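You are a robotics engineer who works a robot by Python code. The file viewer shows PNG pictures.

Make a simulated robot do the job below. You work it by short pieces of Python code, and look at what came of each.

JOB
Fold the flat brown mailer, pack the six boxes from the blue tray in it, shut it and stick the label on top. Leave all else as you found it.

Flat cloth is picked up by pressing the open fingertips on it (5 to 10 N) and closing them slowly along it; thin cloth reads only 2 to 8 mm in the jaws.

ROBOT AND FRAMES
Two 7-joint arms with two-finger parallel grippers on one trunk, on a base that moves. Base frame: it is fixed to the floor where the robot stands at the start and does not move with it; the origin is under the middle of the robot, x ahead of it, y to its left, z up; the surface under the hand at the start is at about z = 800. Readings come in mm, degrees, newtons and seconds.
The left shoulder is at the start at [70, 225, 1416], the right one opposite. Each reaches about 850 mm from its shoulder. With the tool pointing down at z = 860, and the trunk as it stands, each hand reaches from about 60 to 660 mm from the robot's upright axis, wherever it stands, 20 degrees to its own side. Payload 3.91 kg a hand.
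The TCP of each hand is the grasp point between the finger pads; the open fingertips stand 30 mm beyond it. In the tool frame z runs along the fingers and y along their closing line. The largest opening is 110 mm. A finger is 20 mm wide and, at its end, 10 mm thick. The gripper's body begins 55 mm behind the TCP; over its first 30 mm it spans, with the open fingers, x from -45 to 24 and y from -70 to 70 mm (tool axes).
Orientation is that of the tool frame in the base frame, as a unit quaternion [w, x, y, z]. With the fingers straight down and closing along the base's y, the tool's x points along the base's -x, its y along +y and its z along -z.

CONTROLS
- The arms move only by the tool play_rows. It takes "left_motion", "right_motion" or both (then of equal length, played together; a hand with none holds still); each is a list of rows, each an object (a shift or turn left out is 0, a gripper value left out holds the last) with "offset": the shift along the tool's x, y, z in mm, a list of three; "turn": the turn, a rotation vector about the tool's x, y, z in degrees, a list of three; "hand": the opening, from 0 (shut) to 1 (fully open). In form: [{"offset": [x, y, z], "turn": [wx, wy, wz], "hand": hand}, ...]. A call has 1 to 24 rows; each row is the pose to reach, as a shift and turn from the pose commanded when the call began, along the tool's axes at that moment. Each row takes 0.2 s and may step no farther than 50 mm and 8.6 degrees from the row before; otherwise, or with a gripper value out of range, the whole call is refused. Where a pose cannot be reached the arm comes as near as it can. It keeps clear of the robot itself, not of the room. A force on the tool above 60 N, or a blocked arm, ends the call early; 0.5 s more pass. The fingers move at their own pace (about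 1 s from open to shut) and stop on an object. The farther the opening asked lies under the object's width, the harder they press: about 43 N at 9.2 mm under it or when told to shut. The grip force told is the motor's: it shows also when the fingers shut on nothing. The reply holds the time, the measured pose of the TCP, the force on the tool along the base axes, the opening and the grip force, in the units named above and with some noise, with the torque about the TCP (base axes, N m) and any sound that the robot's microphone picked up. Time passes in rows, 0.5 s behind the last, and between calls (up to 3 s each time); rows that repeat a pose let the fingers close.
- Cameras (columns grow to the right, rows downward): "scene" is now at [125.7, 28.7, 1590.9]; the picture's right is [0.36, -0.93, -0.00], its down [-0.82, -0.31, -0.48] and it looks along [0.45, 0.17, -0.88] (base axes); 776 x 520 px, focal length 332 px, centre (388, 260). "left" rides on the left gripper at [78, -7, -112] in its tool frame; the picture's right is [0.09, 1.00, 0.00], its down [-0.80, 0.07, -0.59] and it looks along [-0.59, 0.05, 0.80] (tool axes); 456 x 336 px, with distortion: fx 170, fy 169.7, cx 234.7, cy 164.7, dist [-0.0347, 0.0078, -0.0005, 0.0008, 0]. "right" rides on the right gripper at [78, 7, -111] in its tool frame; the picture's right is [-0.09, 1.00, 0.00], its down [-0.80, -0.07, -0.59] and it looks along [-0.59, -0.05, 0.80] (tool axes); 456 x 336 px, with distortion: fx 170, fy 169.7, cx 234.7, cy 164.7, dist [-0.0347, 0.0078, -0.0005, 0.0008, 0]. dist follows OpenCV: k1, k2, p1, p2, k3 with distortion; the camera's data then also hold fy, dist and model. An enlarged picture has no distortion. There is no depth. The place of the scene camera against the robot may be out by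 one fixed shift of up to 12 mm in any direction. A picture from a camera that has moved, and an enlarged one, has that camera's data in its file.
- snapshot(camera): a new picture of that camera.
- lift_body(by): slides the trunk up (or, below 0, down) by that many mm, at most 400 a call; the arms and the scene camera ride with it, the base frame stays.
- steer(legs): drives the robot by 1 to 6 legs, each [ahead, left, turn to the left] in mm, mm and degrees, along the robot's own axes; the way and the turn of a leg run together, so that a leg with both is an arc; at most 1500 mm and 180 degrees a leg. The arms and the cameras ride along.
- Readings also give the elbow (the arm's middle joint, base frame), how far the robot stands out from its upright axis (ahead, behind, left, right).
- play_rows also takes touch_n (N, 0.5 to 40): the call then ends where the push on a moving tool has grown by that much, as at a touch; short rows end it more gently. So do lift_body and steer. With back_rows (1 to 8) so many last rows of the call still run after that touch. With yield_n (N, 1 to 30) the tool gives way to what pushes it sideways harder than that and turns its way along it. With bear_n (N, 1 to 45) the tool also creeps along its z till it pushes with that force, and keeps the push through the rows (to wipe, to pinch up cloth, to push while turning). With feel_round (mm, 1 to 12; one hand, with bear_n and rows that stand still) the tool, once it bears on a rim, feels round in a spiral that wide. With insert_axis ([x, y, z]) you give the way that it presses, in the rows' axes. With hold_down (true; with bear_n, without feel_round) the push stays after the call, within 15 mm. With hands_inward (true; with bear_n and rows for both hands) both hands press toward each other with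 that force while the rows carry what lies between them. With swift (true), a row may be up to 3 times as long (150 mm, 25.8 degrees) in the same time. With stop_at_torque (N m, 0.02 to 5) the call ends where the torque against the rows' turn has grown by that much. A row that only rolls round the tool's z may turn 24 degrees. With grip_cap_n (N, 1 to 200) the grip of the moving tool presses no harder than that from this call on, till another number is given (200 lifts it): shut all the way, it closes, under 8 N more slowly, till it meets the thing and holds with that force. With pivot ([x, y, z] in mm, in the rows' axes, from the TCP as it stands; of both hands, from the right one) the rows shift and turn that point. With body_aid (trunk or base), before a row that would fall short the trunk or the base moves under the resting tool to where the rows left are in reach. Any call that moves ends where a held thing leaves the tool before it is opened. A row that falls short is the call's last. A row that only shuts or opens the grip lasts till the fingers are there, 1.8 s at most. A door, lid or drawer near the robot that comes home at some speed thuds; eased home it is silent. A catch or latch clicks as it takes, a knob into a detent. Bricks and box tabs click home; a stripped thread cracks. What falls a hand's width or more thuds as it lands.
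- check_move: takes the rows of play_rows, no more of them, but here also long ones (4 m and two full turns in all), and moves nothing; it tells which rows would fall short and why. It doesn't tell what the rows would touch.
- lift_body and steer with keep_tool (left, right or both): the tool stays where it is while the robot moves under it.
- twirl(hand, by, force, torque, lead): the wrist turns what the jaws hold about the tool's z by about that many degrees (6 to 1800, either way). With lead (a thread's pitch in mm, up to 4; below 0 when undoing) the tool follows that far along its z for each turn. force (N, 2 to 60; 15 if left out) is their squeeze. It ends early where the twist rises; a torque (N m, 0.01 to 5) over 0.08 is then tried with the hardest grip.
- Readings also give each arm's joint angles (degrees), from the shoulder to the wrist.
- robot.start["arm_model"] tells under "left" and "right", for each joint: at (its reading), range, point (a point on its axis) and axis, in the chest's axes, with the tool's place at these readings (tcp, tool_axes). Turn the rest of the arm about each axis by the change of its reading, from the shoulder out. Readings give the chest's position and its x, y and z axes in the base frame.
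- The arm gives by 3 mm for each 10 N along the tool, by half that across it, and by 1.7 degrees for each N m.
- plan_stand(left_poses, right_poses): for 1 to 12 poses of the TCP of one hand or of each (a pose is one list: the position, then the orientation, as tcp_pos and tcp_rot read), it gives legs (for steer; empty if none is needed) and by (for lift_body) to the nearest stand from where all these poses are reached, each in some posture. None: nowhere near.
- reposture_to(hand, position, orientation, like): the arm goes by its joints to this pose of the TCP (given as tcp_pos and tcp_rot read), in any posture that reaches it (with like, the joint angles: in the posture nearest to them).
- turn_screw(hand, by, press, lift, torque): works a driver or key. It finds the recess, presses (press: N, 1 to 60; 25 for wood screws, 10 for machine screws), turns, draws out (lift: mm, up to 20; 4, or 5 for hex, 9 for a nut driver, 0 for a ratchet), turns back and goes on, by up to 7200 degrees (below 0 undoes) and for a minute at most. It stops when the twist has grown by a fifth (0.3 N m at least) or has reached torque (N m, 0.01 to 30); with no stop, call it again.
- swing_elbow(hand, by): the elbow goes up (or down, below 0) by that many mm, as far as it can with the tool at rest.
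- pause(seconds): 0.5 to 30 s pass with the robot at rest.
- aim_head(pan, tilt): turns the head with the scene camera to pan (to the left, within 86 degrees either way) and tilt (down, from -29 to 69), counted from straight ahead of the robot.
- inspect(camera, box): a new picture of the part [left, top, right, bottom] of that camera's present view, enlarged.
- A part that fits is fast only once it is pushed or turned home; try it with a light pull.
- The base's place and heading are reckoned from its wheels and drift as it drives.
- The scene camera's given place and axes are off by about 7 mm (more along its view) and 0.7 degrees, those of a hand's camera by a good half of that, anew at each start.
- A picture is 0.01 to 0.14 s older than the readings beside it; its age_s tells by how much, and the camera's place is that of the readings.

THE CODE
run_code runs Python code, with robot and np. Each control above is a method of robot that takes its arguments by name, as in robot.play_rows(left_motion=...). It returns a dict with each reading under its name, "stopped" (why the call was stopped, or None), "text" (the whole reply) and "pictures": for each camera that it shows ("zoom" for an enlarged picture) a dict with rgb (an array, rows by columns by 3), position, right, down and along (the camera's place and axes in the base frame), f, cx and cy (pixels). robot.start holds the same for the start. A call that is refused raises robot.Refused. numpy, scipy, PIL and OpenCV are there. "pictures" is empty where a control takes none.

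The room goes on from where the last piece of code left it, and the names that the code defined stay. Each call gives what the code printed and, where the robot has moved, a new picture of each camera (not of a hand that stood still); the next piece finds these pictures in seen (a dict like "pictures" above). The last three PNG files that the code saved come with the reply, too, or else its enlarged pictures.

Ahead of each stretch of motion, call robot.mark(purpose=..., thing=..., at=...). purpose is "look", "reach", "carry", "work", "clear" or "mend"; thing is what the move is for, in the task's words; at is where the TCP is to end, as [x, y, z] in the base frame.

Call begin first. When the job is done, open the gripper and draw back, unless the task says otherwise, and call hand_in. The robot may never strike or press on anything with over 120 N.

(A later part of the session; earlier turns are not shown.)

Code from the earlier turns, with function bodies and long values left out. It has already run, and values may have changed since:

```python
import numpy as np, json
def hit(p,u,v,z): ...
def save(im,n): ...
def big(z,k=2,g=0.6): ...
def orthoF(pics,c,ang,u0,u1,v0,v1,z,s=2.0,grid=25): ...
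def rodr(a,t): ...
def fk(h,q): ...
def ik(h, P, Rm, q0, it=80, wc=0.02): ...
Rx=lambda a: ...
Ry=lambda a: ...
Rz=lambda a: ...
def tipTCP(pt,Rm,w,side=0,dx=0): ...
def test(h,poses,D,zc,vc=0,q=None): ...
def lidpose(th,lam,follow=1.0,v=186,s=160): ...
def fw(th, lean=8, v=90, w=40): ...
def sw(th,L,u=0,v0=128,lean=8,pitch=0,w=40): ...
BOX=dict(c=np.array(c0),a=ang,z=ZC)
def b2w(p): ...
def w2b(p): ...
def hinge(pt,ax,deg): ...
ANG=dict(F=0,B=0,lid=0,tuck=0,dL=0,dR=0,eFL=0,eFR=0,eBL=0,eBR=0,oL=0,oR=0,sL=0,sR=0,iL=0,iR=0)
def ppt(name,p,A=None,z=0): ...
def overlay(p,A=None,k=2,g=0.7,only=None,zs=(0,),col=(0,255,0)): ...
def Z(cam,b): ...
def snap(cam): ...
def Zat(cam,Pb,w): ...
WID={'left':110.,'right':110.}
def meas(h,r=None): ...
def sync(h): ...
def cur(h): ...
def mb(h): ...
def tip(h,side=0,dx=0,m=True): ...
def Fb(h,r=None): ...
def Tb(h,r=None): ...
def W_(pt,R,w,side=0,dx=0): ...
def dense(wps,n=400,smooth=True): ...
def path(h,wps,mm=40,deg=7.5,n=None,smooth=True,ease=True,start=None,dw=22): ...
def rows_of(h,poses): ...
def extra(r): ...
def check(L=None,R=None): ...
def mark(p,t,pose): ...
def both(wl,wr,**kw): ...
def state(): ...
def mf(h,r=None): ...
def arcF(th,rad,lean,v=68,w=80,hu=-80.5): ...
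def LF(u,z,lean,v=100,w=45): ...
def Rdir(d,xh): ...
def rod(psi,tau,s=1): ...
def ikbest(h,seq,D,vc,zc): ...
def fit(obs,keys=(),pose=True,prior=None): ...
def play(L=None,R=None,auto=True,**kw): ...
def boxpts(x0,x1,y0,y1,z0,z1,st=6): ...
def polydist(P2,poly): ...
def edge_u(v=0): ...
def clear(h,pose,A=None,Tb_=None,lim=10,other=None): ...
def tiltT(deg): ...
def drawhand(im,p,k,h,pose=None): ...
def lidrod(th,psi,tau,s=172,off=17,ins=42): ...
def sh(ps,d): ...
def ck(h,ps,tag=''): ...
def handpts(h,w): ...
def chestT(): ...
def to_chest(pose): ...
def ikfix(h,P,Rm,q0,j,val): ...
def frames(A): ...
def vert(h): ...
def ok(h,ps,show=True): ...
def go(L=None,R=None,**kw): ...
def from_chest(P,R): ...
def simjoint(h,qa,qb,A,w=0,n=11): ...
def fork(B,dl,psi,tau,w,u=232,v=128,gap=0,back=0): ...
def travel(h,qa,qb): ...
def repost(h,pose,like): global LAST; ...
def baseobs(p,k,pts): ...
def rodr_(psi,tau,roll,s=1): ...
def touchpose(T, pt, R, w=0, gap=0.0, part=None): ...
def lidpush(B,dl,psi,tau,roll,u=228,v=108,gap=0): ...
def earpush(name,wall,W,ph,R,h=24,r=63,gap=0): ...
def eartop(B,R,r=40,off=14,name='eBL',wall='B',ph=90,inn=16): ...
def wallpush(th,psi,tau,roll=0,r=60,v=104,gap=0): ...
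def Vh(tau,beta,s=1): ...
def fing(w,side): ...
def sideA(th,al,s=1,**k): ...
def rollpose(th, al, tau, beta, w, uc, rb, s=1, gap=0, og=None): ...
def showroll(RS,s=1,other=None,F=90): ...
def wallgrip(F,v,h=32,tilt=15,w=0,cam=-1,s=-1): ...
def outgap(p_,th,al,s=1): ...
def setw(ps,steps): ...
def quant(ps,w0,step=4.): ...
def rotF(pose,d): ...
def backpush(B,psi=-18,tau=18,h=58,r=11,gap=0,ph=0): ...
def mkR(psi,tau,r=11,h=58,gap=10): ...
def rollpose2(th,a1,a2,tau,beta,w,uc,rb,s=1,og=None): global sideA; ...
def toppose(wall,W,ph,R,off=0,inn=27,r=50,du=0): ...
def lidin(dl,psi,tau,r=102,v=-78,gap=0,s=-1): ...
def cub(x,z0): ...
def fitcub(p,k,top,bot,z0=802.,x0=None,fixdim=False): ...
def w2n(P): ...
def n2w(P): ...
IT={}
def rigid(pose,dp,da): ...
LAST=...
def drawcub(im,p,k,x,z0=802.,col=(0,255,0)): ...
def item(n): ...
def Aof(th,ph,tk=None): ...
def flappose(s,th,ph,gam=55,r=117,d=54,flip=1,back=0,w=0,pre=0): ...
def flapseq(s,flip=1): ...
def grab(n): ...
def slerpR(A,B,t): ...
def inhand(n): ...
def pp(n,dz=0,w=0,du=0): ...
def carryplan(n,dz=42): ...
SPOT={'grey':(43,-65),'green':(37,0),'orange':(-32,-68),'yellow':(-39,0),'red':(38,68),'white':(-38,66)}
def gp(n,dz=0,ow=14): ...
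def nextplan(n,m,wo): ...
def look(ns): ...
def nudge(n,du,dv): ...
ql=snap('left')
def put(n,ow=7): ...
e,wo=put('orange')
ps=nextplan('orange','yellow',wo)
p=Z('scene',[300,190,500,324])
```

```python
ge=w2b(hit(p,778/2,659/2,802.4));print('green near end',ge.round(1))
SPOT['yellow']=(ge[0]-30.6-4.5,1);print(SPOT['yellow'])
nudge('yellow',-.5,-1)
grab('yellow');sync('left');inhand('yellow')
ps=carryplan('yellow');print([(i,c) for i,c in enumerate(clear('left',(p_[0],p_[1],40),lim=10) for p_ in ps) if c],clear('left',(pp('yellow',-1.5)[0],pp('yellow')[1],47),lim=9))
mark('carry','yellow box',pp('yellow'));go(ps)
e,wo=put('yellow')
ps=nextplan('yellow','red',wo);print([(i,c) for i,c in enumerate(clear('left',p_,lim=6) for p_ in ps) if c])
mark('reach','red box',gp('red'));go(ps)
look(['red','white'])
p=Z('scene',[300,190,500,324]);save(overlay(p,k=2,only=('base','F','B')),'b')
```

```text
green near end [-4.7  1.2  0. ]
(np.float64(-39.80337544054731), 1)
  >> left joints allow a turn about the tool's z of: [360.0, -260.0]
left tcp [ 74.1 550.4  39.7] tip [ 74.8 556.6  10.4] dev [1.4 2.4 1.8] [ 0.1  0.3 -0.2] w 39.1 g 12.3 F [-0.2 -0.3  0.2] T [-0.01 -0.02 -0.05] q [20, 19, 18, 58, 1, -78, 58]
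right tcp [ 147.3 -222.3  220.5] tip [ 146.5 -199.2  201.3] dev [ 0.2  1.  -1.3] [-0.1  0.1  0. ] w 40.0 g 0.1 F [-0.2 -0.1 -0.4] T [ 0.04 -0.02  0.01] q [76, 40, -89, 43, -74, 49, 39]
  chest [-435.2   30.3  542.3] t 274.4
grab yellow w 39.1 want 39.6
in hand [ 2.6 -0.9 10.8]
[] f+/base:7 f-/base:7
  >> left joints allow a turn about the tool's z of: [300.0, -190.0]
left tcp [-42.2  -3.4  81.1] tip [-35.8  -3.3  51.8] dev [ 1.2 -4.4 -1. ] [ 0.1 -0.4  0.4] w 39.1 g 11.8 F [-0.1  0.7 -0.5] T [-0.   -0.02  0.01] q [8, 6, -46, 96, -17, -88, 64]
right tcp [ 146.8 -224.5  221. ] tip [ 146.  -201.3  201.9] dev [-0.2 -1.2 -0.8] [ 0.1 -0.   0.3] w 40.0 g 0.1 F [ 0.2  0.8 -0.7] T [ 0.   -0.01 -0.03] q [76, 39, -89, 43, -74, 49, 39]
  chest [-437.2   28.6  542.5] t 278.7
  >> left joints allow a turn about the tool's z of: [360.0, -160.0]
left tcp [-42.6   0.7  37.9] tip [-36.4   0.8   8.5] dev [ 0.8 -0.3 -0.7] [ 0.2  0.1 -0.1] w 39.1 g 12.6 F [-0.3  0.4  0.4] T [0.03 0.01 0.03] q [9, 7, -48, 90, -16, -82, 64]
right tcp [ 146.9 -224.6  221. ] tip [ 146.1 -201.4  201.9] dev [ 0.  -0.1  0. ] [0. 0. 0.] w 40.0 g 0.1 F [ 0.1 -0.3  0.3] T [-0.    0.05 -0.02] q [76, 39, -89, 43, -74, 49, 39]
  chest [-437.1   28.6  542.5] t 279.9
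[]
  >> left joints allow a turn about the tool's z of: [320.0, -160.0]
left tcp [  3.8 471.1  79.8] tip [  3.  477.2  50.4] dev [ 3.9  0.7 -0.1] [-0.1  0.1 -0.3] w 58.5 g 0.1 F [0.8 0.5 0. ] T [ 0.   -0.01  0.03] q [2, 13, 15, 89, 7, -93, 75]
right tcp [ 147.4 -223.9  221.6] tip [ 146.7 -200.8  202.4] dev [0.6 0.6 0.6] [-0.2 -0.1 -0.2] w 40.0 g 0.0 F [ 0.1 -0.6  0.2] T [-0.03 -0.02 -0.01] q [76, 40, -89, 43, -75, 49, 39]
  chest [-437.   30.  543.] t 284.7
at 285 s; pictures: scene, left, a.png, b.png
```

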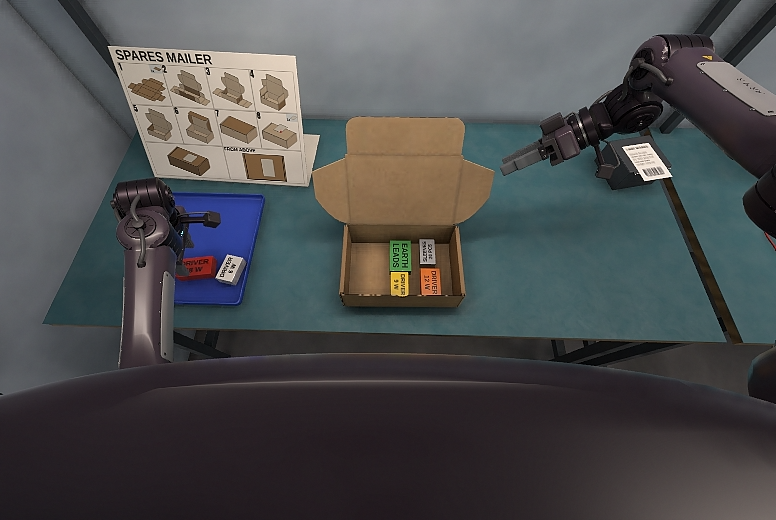

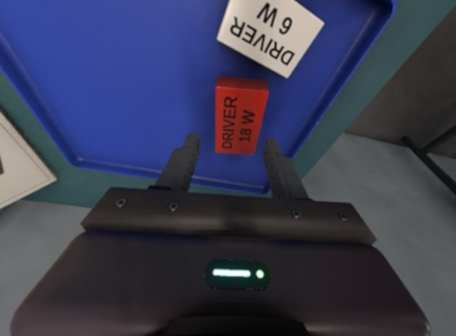

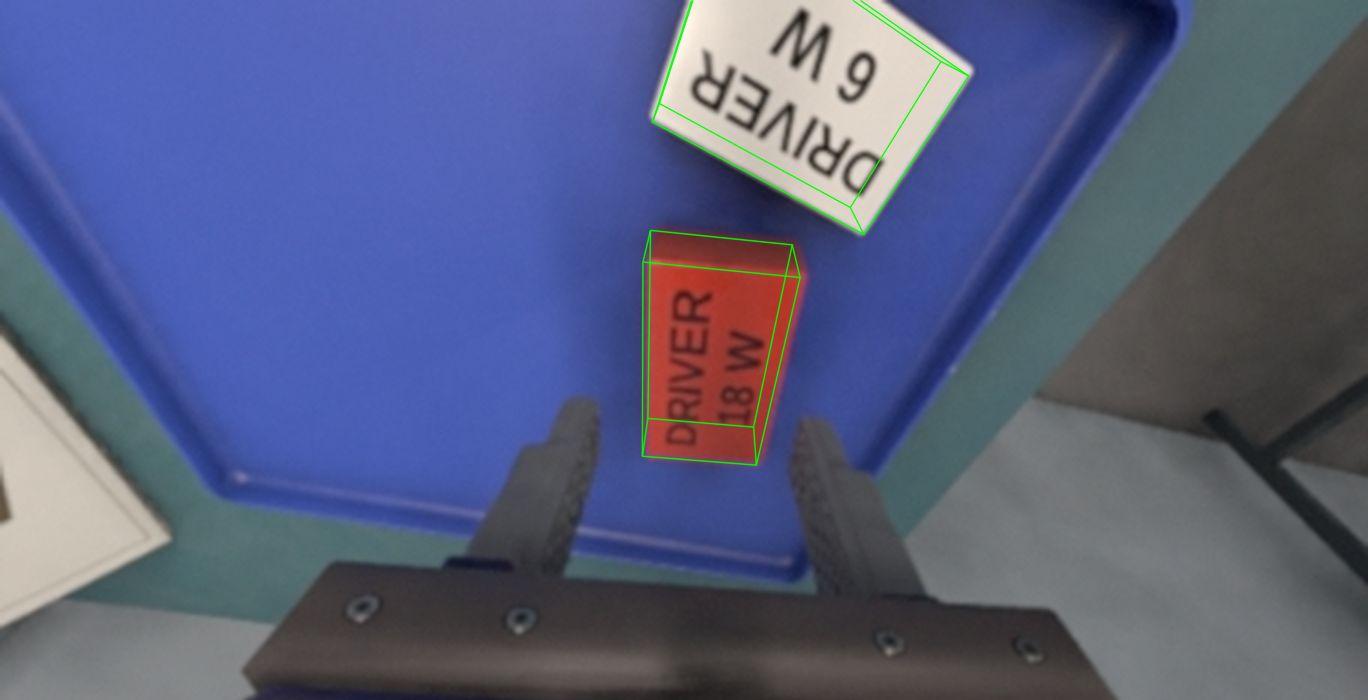

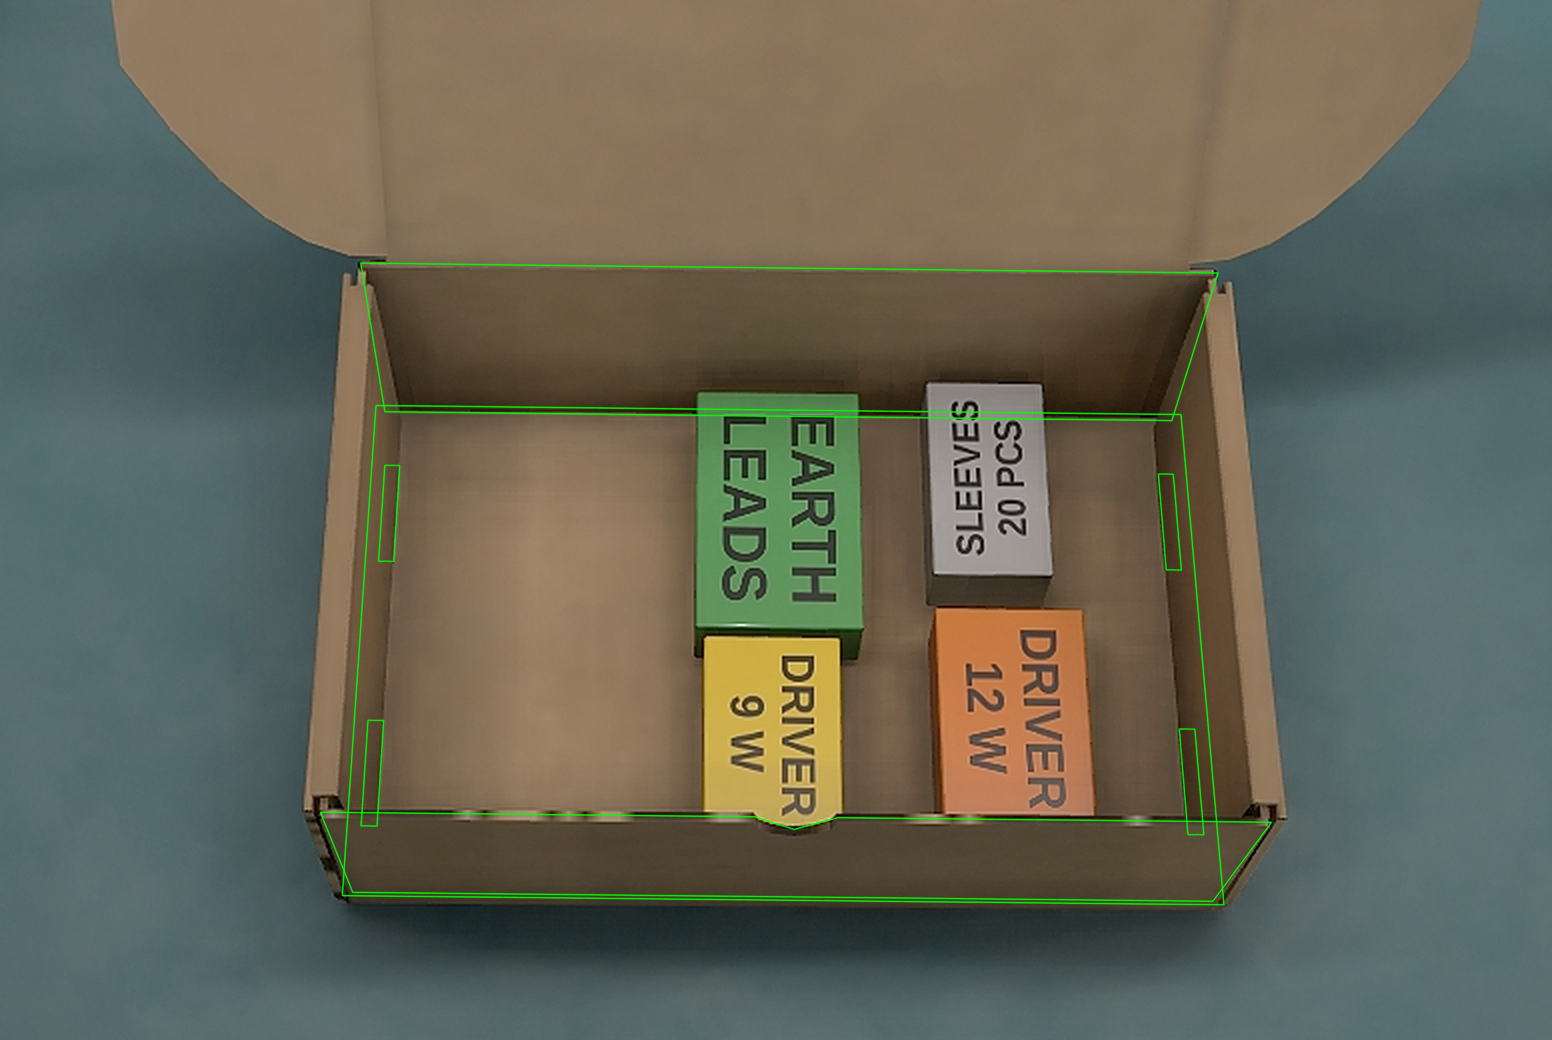

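```python
SPOT['red']=(38,70);nudge('red',-.7,0)
grab('red');sync('left');inhand('red')
ps=carryplan('red');print([(i,c) for i,c in enumerate(clear('left',(p_[0],p_[1],45),lim=10) for p_ in ps) if c],clear('left',(pp('red',-1.5)[0],pp('red')[1],52),lim=9))
mark('carry','red box',pp('red'));go(ps)
e,wo=put('red')
_gp=gp
def gp(n,dz=0,ow=14):return _gp(n,dz,10 if n=='white' else ow)
ps=nextplan('red','white',wo);print([(i,c) for i,c in enumerate(clear('left',p_,lim=6) for p_ in ps) if c])
mark('reach','white box',gp('white'));go(ps)
look(['white'])
p=Z('scene',[300,190,500,324]);save(overlay(p,k=2,only=('base','F','B')),'b')
```

```text
>> left joints allow a turn about the tool's z of: [360.0, -190.0]
left tcp [ -1.5 470.7  38.2] tip [ -2.3 476.9   8.9] dev [-0.7  0.2  0.3] [0.1 0.1 0.1] w 45.5 g 12.7 F [0.2 1.5 2.9] T [-0.02 -0.03  0.01] q [2, 12, 14, 84, 8, -87, 75]
right tcp [ 147.4 -223.8  221.5] tip [ 146.7 -200.7  202.3] dev [-0.   0.1 -0.1] [0. 0. 0.] w 40.0 g 0.1 F [-0.7 -1.1 -1. ] T [ 0.02 -0.01  0.01] q [76, 39, -90, 43, -75, 49, 39]
  chest [-437.2   30.   543. ] t 287.8
grab red w 45.5 want 45.4
in hand [0.4 0.8 9.3]
[] f+/base:6 f+/table:9 f-/base:6 f-/table:9 body/oL:9 body/sL:7 body/iL:9
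  >> left joints allow a turn about the tool's z of: [350.0, -180.0]
left tcp [27.6 71.  81. ] tip [33.8 71.1 51.7] dev [-0.6  1.   0.4] [ 0.2 -0.   0.1] w 45.5 g 13.2 F [-0.8  0.3 -0.2] T [-0.03  0.03  0.01] q [8, 4, -29, 92, -20, -86, 50]
right tcp [ 147.9 -223.4  221.2] tip [ 147.2 -200.2  202.1] dev [ 0.5  0.5 -0.4] [0.3 0.  0. ] w 40.0 g 0.1 F [ 0.1 -0.3 -0.4] T [0.   0.02 0.  ] q [76, 40, -89, 43, -74, 49, 39]
  chest [-435.8   28.5  542.8] t 291.5
  >> left joints allow a turn about the tool's z of: [350.0, -130.0]
left tcp [32.9 69.2 37.5] tip [39.1 69.1  8.2] dev [ 0.7 -0.8  0.4] [-0.2 -0.1  0.1] w 45.5 g 13.1 F [ 0.3 -0.6  1.7] T [ 0.04 -0.05 -0.01] q [10, 6, -32, 84, -18, -78, 50]
right tcp [ 147.8 -223.6  221.3] tip [ 147.1 -200.4  202.2] dev [-0.  -0.2  0.1] [0. 0. 0.] w 40.0 g 0.0 F [-0.8 -0.1 -0.4] T [ 0.02 -0.01 -0.03] q [76, 40, -89, 43, -74, 49, 39]
  chest [-436.    28.2  542.8] t 292.7
[(0, 'f+/base:6 f-/base:6'), (1, 'f+/base:6 f-/base:6')]
  >> left joints allow a turn about the tool's z of: [280.0, -80.0]
left tcp [ -9.4 394.8  76.8] tip [ -3.3 393.4  47.5] dev [ 2.5 -2.1 -3.1] [-0.1 -0.1 -0.2] w 48.2 g 0.0 F [ 0.7  0.2 -0.4] T [0.01 0.01 0.03] q [54, 72, -87, 99, -47, -16, 96]
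right tcp [ 147.  -223.3  222.6] tip [ 146.3 -200.2  203.5] dev [-0.9  0.1  1.4] [-0.1  0.   0. ] w 40.0 g 0.0 F [ 0.  -0.1 -0.2] T [ 0.   -0.01 -0.02] q [76, 40, -89, 43, -75, 49, 39]
  chest [-436.1   29.5  542. ] t 299.1
at 299 s; pictures: scene, left, a.png, b.png
```

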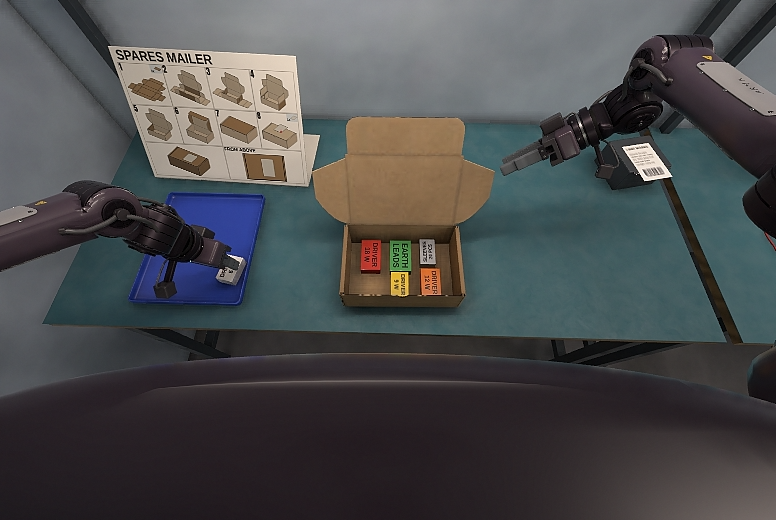

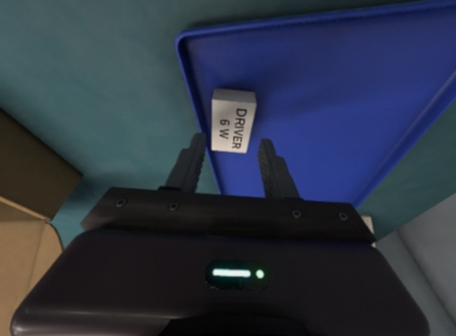

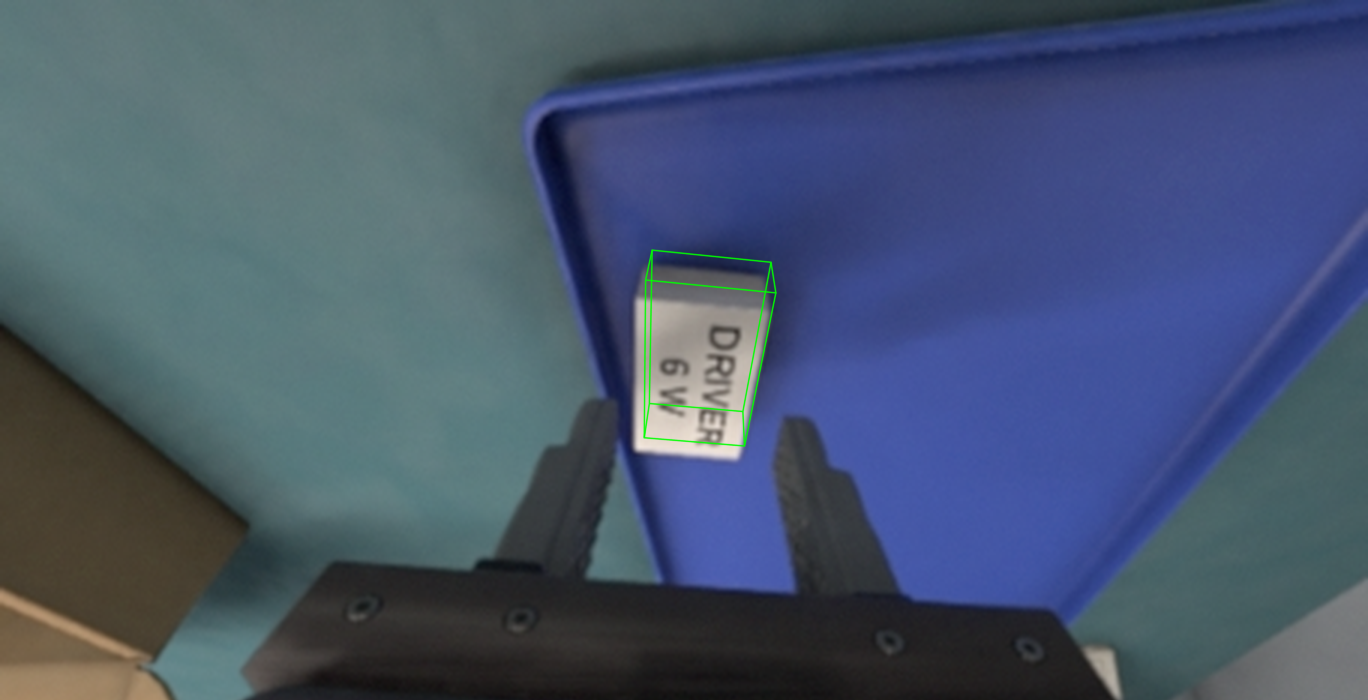

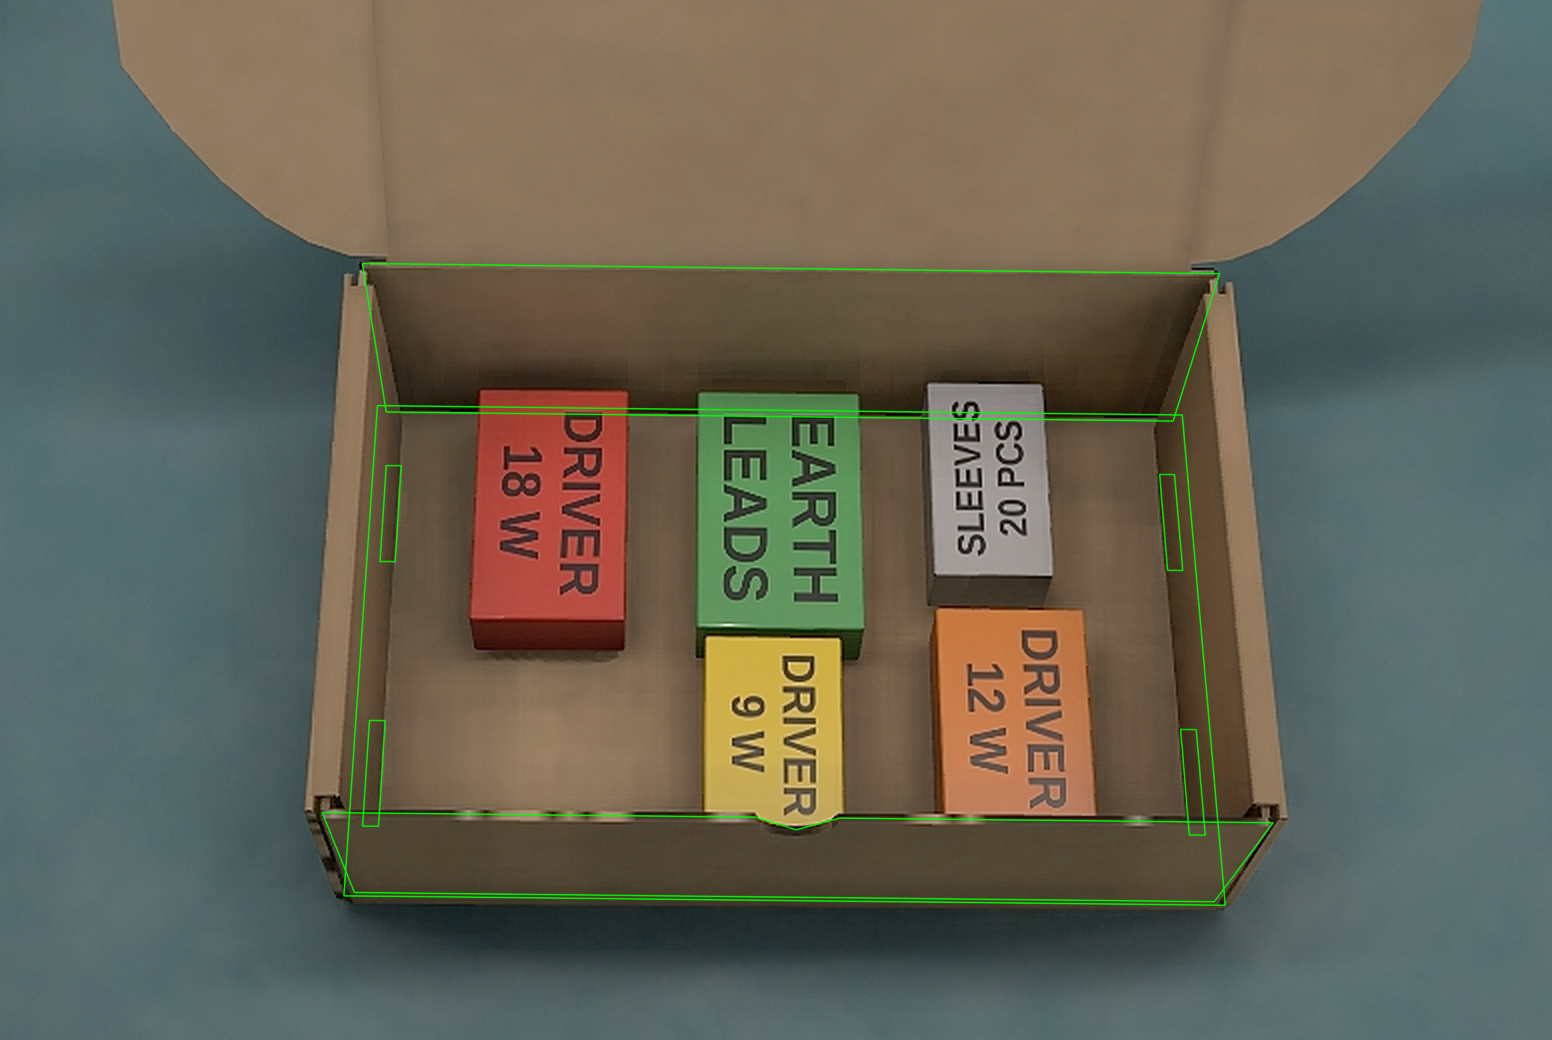

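```python
ql=snap('left')
x,r=fitcub(ql,3,[(738,461),(633,452),(636,297),(768,309)],[None,None,(643,265),(764,276)],x0=IT['white'],fixdim=True);print((x-IT['white']).round(1),r);IT['white']=x
P,a,A,B,H=item('white')
for z in(812,818):
  for uv in[(541,135),(606,390),(660,575)]:print(z,(Rz(-a)@(w2b(hit(ql,uv[0]/3,uv[1]/3,z))-P)).round(1))
zz=Z('left',[160,20,290,200]);save(big(zz,2.5,.8),'a');print(A,B,H)
```

```text
[ 4.2 -4.7 -0.4  0.2  0.3  0.2] 1.6341914185622783
812 [-68.  -46.3  10. ]
812 [ 13.1 -32.4  10. ]
812 [138.4  -7.6  10. ]
818 [-69.5 -44.7  16. ]
818 [  8.5 -31.4  16. ]
818 [129.   -7.4  16. ]
62.502495085978 38.980006580139815 21.29304833312121
at 299 s; pictures: a.png
```

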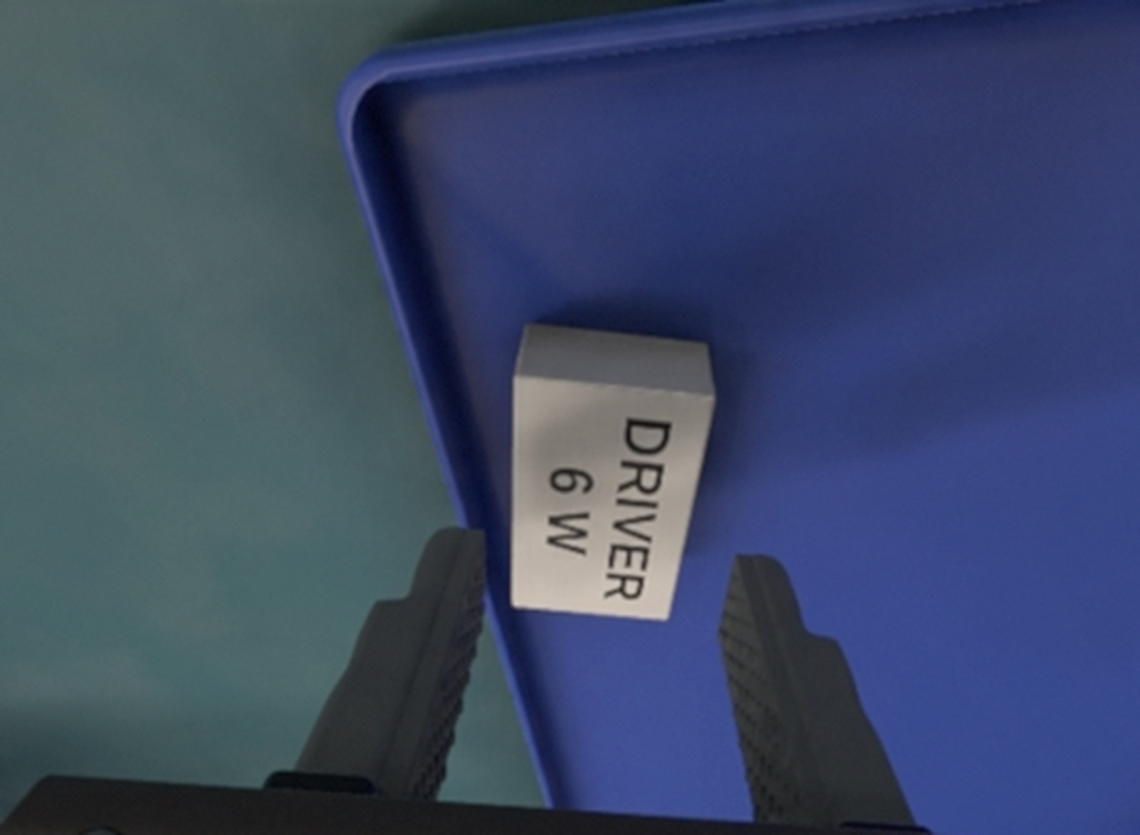

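```python
BETA=4;Rw=Rz(a)@Vh(90,BETA);w0=WID['left']
g=W_(P+Rz(a)@[-17,w0/2-22,0]+[0,0,9],Rw,w0);g1=(g[0]+[0,0,24],Rw,w0)
mark('reach','white box',g)
go(path('left',[g1],mm=14),auto=True)
go(path('left',[g],mm=10),auto=False);F=Fb('left')
print(Rz(-a)@(tip('left')-P))
if np.linalg.norm(F)<4:go([(g[0],Rw,0)]*3,auto=False)
```

```text
>> left joints allow a turn about the tool's z of: [280.0, -80.0]
left tcp [-20.2 398.9  63. ] tip [-18.2 398.1  33.1] dev [-1.5  0.3  0.5] [-0.5  0.2  0.1] w 48.2 g 0.2 F [ 0.7 -1.3 -0.5] T [ 0.01 -0.02  0.01] q [57, 67, -90, 93, -56, -14, 98]
right tcp [ 147.6 -223.4  222.4] tip [ 146.9 -200.3  203.3] dev [ 0.6 -0.2 -0.2] [0. 0. 0.] w 40.0 g 0.2 F [ 0.5  0.5 -0.1] T [-0.01 -0.01  0.  ] q [76, 40, -89, 43, -74, 49, 39]
  chest [-436.9   30.8  544.3] t 299.8
  >> left joints allow a turn about the tool's z of: [280.0, -80.0]
left tcp [-17.  399.5  38.4] tip [-14.8 399.1   8.5] dev [ 1.6  1.  -0.1] [ 0.  -0.4  0.2] w 48.2 g 0.1 F [-0.2 -0.1  0.3] T [ 0.02  0.01 -0.02] q [55, 65, -90, 89, -52, -14, 97]
right tcp [ 147.3 -223.4  222.6] tip [ 146.5 -200.3  203.5] dev [-0.3  0.   0.2] [0. 0. 0.] w 40.0 g 0.2 F [0.1 0.3 0.4] T [ 0.01 -0.02  0.  ] q [76, 40, -89, 43, -74, 49, 39]
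  chest [-437.2   30.9  544.3] t 301.0
[-15.48045377   3.70656871   8.88602697]
  >> left joints allow a turn about the tool's z of: [280.0, -80.0]
left tcp [-16.4 399.4  38.8] tip [-14.3 399.1   8.9] dev [2.2 0.8 0.3] [ 0.3 -0.  -0.2] w 39.4 g 13.1 F [ 0.3 -0.6 -0.6] T [-0.   -0.02  0.01] q [55, 64, -90, 89, -53, -14, 96]
right tcp [ 147.2 -223.3  222.6] tip [ 146.4 -200.2  203.5] dev [-0.4  0.1  0.2] [0. 0. 0.] w 40.0 g 0.1 F [-0.1 -0.1  0.3] T [-0.01 -0.    0.  ] q [76, 40, -89, 43, -74, 49, 39]
  chest [-437.4   30.9  544.3] t 302.8
at 303 s; pictures: scene, left
```

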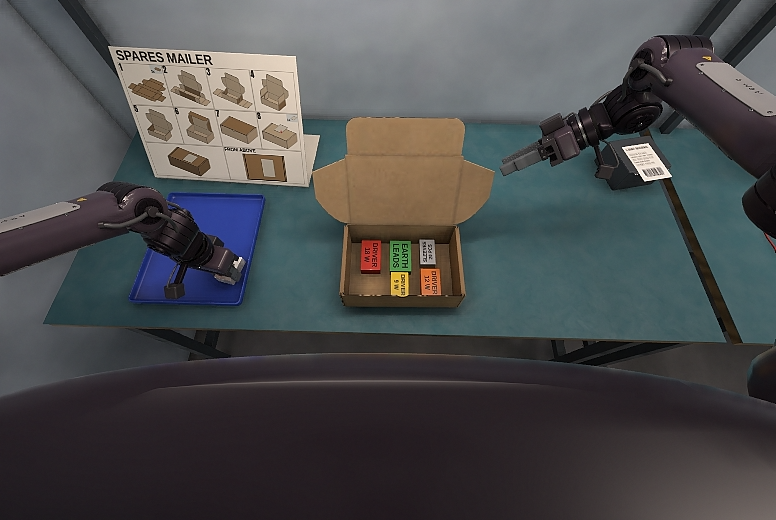

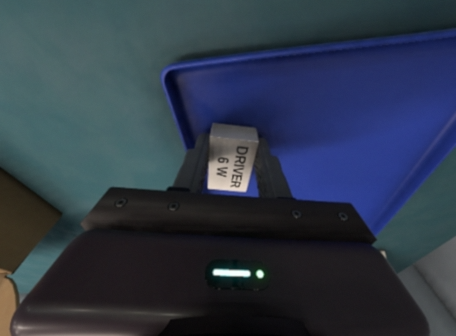

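```python
sync('left');inhand('white');SPOT['white']=(-38.5,67)
ps=carryplan('white');print([(i,c) for i,c in enumerate(clear('left',(p_[0],p_[1],39),lim=10) for p_ in ps) if c],clear('left',(pp('white',-1.5)[0],pp('white')[1],46),lim=9))
mark('carry','white box',pp('white'));go(ps)
e,wo=put('white')
pS=Z('scene',[290,105,530,266]);save(overlay(pS,k=2,only=('lid','tuck','dL','dR','B')),'a')
qr=snap('right');save(overlay(qr,k=3,only=('lid','tuck','dR','B')),'b')
```

```text
in hand [-15.    3.8   9.3]
[] f+/base:7 f-/base:7
  >> left joints allow a turn about the tool's z of: [360.0, -10.0]
left tcp [-56.8  67.6  81.1] tip [-54.6  67.6  51.2] dev [-1.2  0.6 -0.1] [ 0.1 -0.1  0.2] w 39.4 g 13.2 F [-0.5 -0.  -0.6] T [ 0.05 -0.03 -0.02] q [70, 20, -106, 96, -68, -25, 165]
right tcp [ 147.6 -223.9  221.5] tip [ 146.8 -200.8  202.4] dev [ 0.  -0.5 -0.9] [0.2 0.1 0.1] w 40.0 g 0.0 F [-0.1 -0.   0.4] T [-0.05 -0.   -0.06] q [76, 39, -89, 43, -74, 49, 39]
  chest [-435.8   28.5  545. ] t 306.2
  >> left joints allow a turn about the tool's z of: [350.0, -210.0]
left tcp [-54.9  66.9  37.7] tip [-52.7  67.    7.8] dev [ 0.7 -0.1  0. ] [ 0.1 -0.1  0.2] w 39.4 g 12.8 F [-0.6  0.3  0.1] T [0.   0.03 0.03] q [66, 18, -108, 89, -62, -26, 159]
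right tcp [ 147.7 -224.   221.5] tip [ 146.9 -200.9  202.4] dev [ 0.  -0.1  0. ] [0. 0. 0.] w 40.0 g 0.1 F [ 0.5  0.1 -0.7] T [ 0.02 -0.01 -0.02] q [76, 39, -89, 43, -74, 49, 39]
  chest [-435.6   28.4  545. ] t 307.4
at 307 s; pictures: scene, left, a.png, b.png
```

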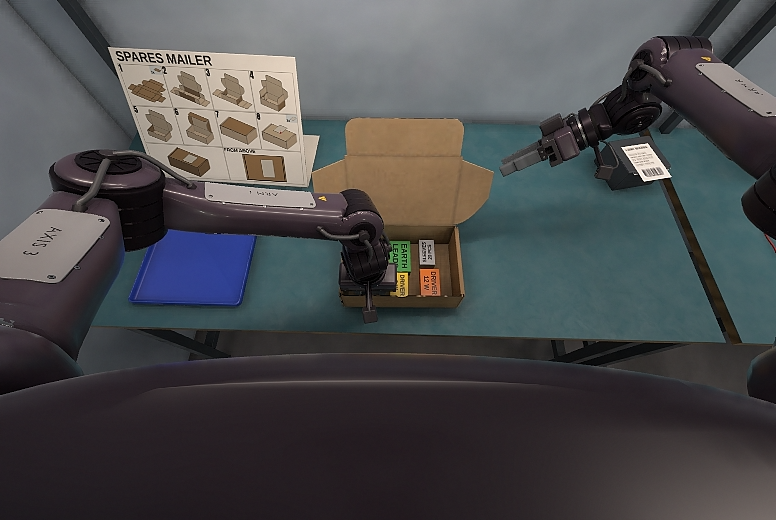

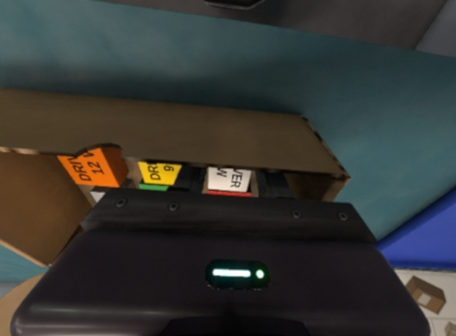

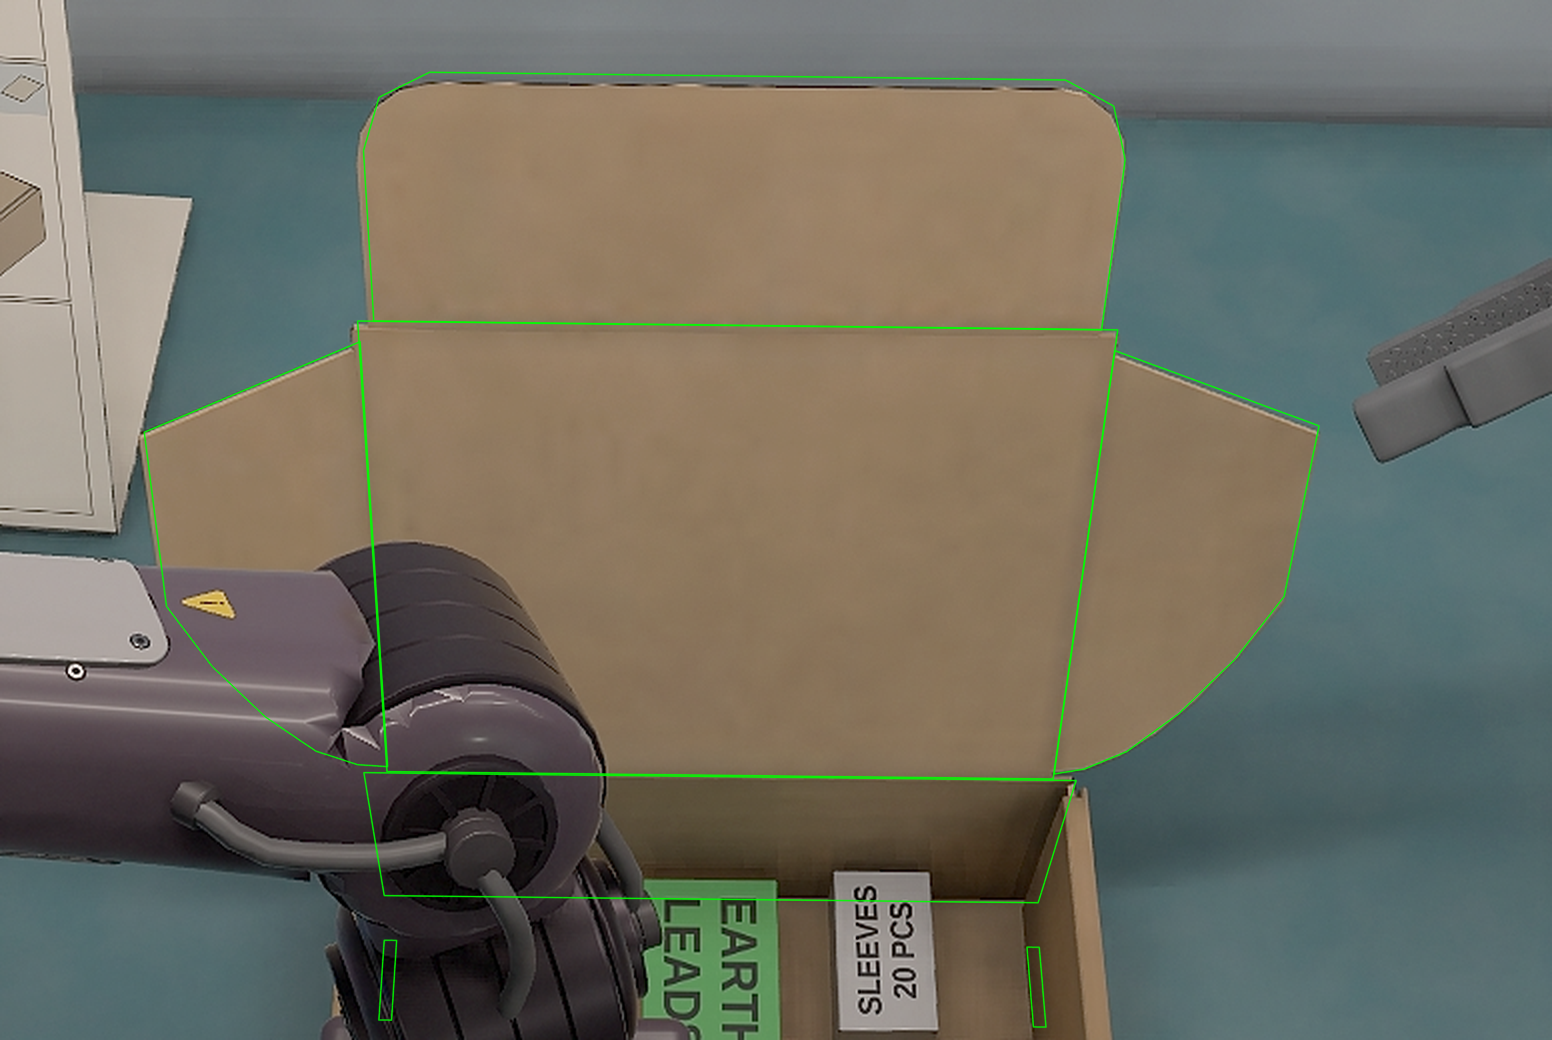

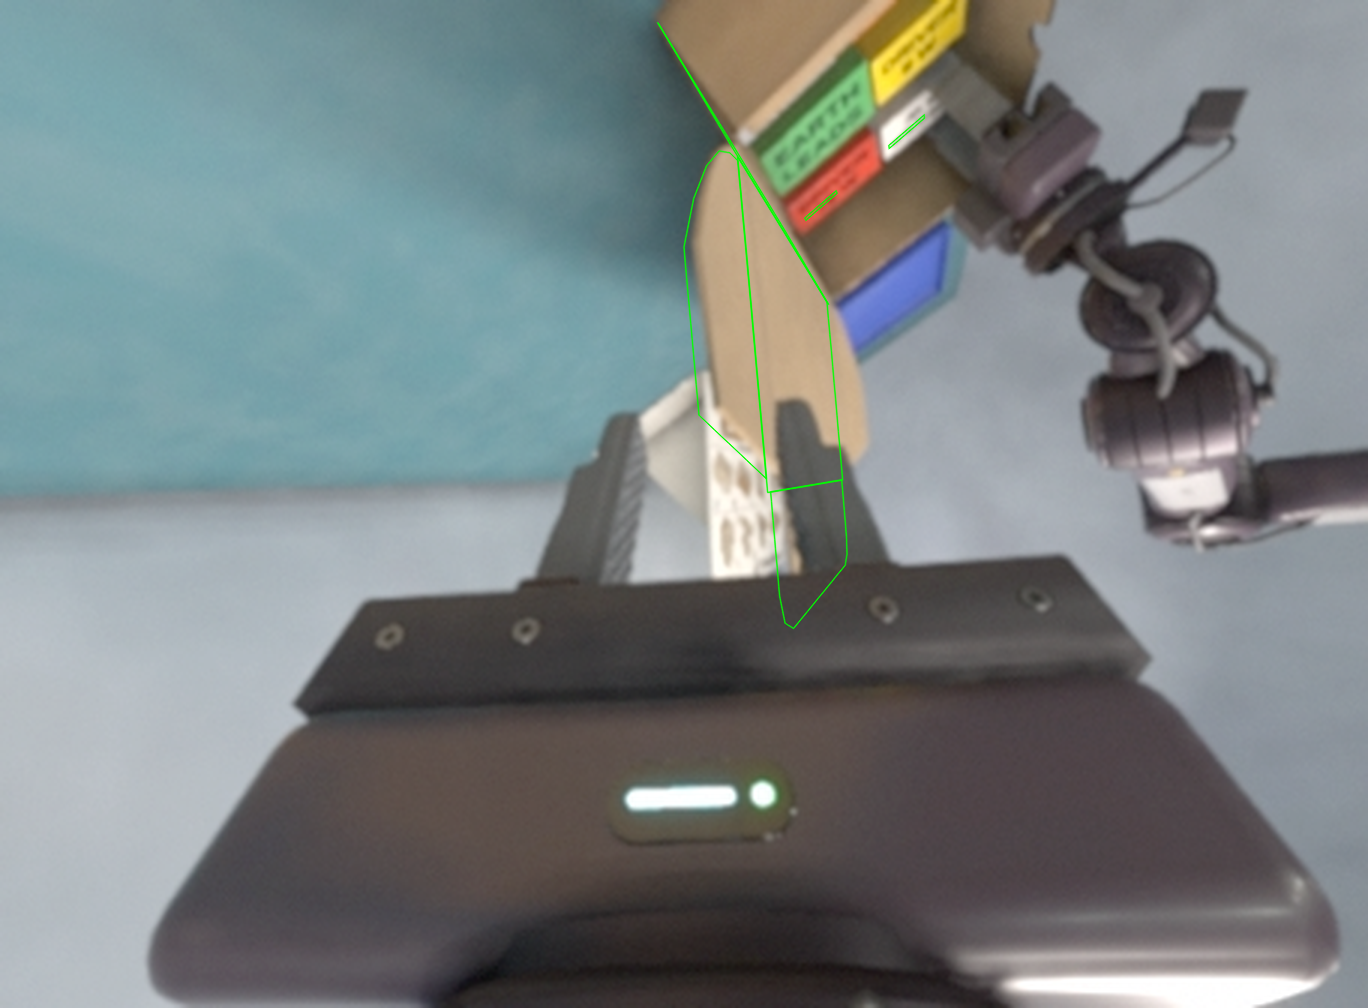

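```python
fit(baseobs(pS,2,[((140,436),'dL',(289,186.3)),((1318,433),'dR',(289,-186.3)),((1284,598),'dR',(230,-186.3)),((352,327),'lid',(319.5,117.5)),((1116,334),'lid',(319.5,-117.5))])+baseobs(qr,3,[((694,243),'dR',(230,-186.3)),((716,408),'dR',(289,-186.3)),((868,440),'dL',(289,186.3))]),keys=('lid','dL','dR'),pose=False)
TH0=180-ANG['B']-ANG['lid'];print(TH0)
P,R,w=cur('left');parkL=flapseq(1)[0]
wps=[(P+[0,0,45],R,wo),(P+[0,18,100],R,wo),(np.array([20,205,195.]),slerpR(R,parkL[1],.55),40),parkL]
ps=[(P,R,wo)]*2+quant(path('left',wps,mm=45,deg=8.3,start=(P,R,wo)),wo)
print([(i,c) for i,c in enumerate(clear('left',p_,lim=9) for p_ in ps) if c]);print(len(ps))
mark('reach','left dust flap of the lid',flapseq(1)[1]);go(ps)
ql=snap('left');save(overlay(ql,k=3,only=('lid','tuck','dL','B')),'b')
pS=Z('scene',[290,105,530,266]);save(overlay(pS,k=2,only=('lid','tuck','dL','dR','B')),'a')
```

```text
shift [0. 0. 0.] {'lid': np.float64(-21.3), 'dL': np.float64(11.3), 'dR': np.float64(-0.6)} res [0.4, 0.6, 1.8, 0.0, 0.9, 1.1, 1.1, 0.3, 1.6, 0.9, -0.3, 0.4, -0.6, 1.6, 0.7, 5.6]
116.04708292662852
[(0, 'f+/base:7 f-/base:7'), (1, 'f+/base:7 f-/base:7')]
15
  >> left joints allow a turn about the tool's z of: [270.0, -130.0]
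left tcp [129.1 223.8 228.1] tip [129.  200.7 209. ] dev [-0.8 -0.5 -3.1] [-0.2 -0.  -0.2] w 40.2 g 0.0 F [ 0.1  0.  -0.8] T [0.   0.02 0.03] q [82, 49, -102, 72, -46, 46, 66]
right tcp [ 147.3 -222.7  221.7] tip [ 146.5 -199.6  202.6] dev [-0.3  1.3  0.2] [-0.1  0.   0. ] w 40.0 g 0.0 F [-0.4 -0.4  0.4] T [-0.02 -0.01  0.  ] q [76, 40, -89, 44, -75, 49, 39]
  chest [-434.6   28.9  542.7] t 311.9
at 312 s; pictures: scene, left, b.png, a.png
```

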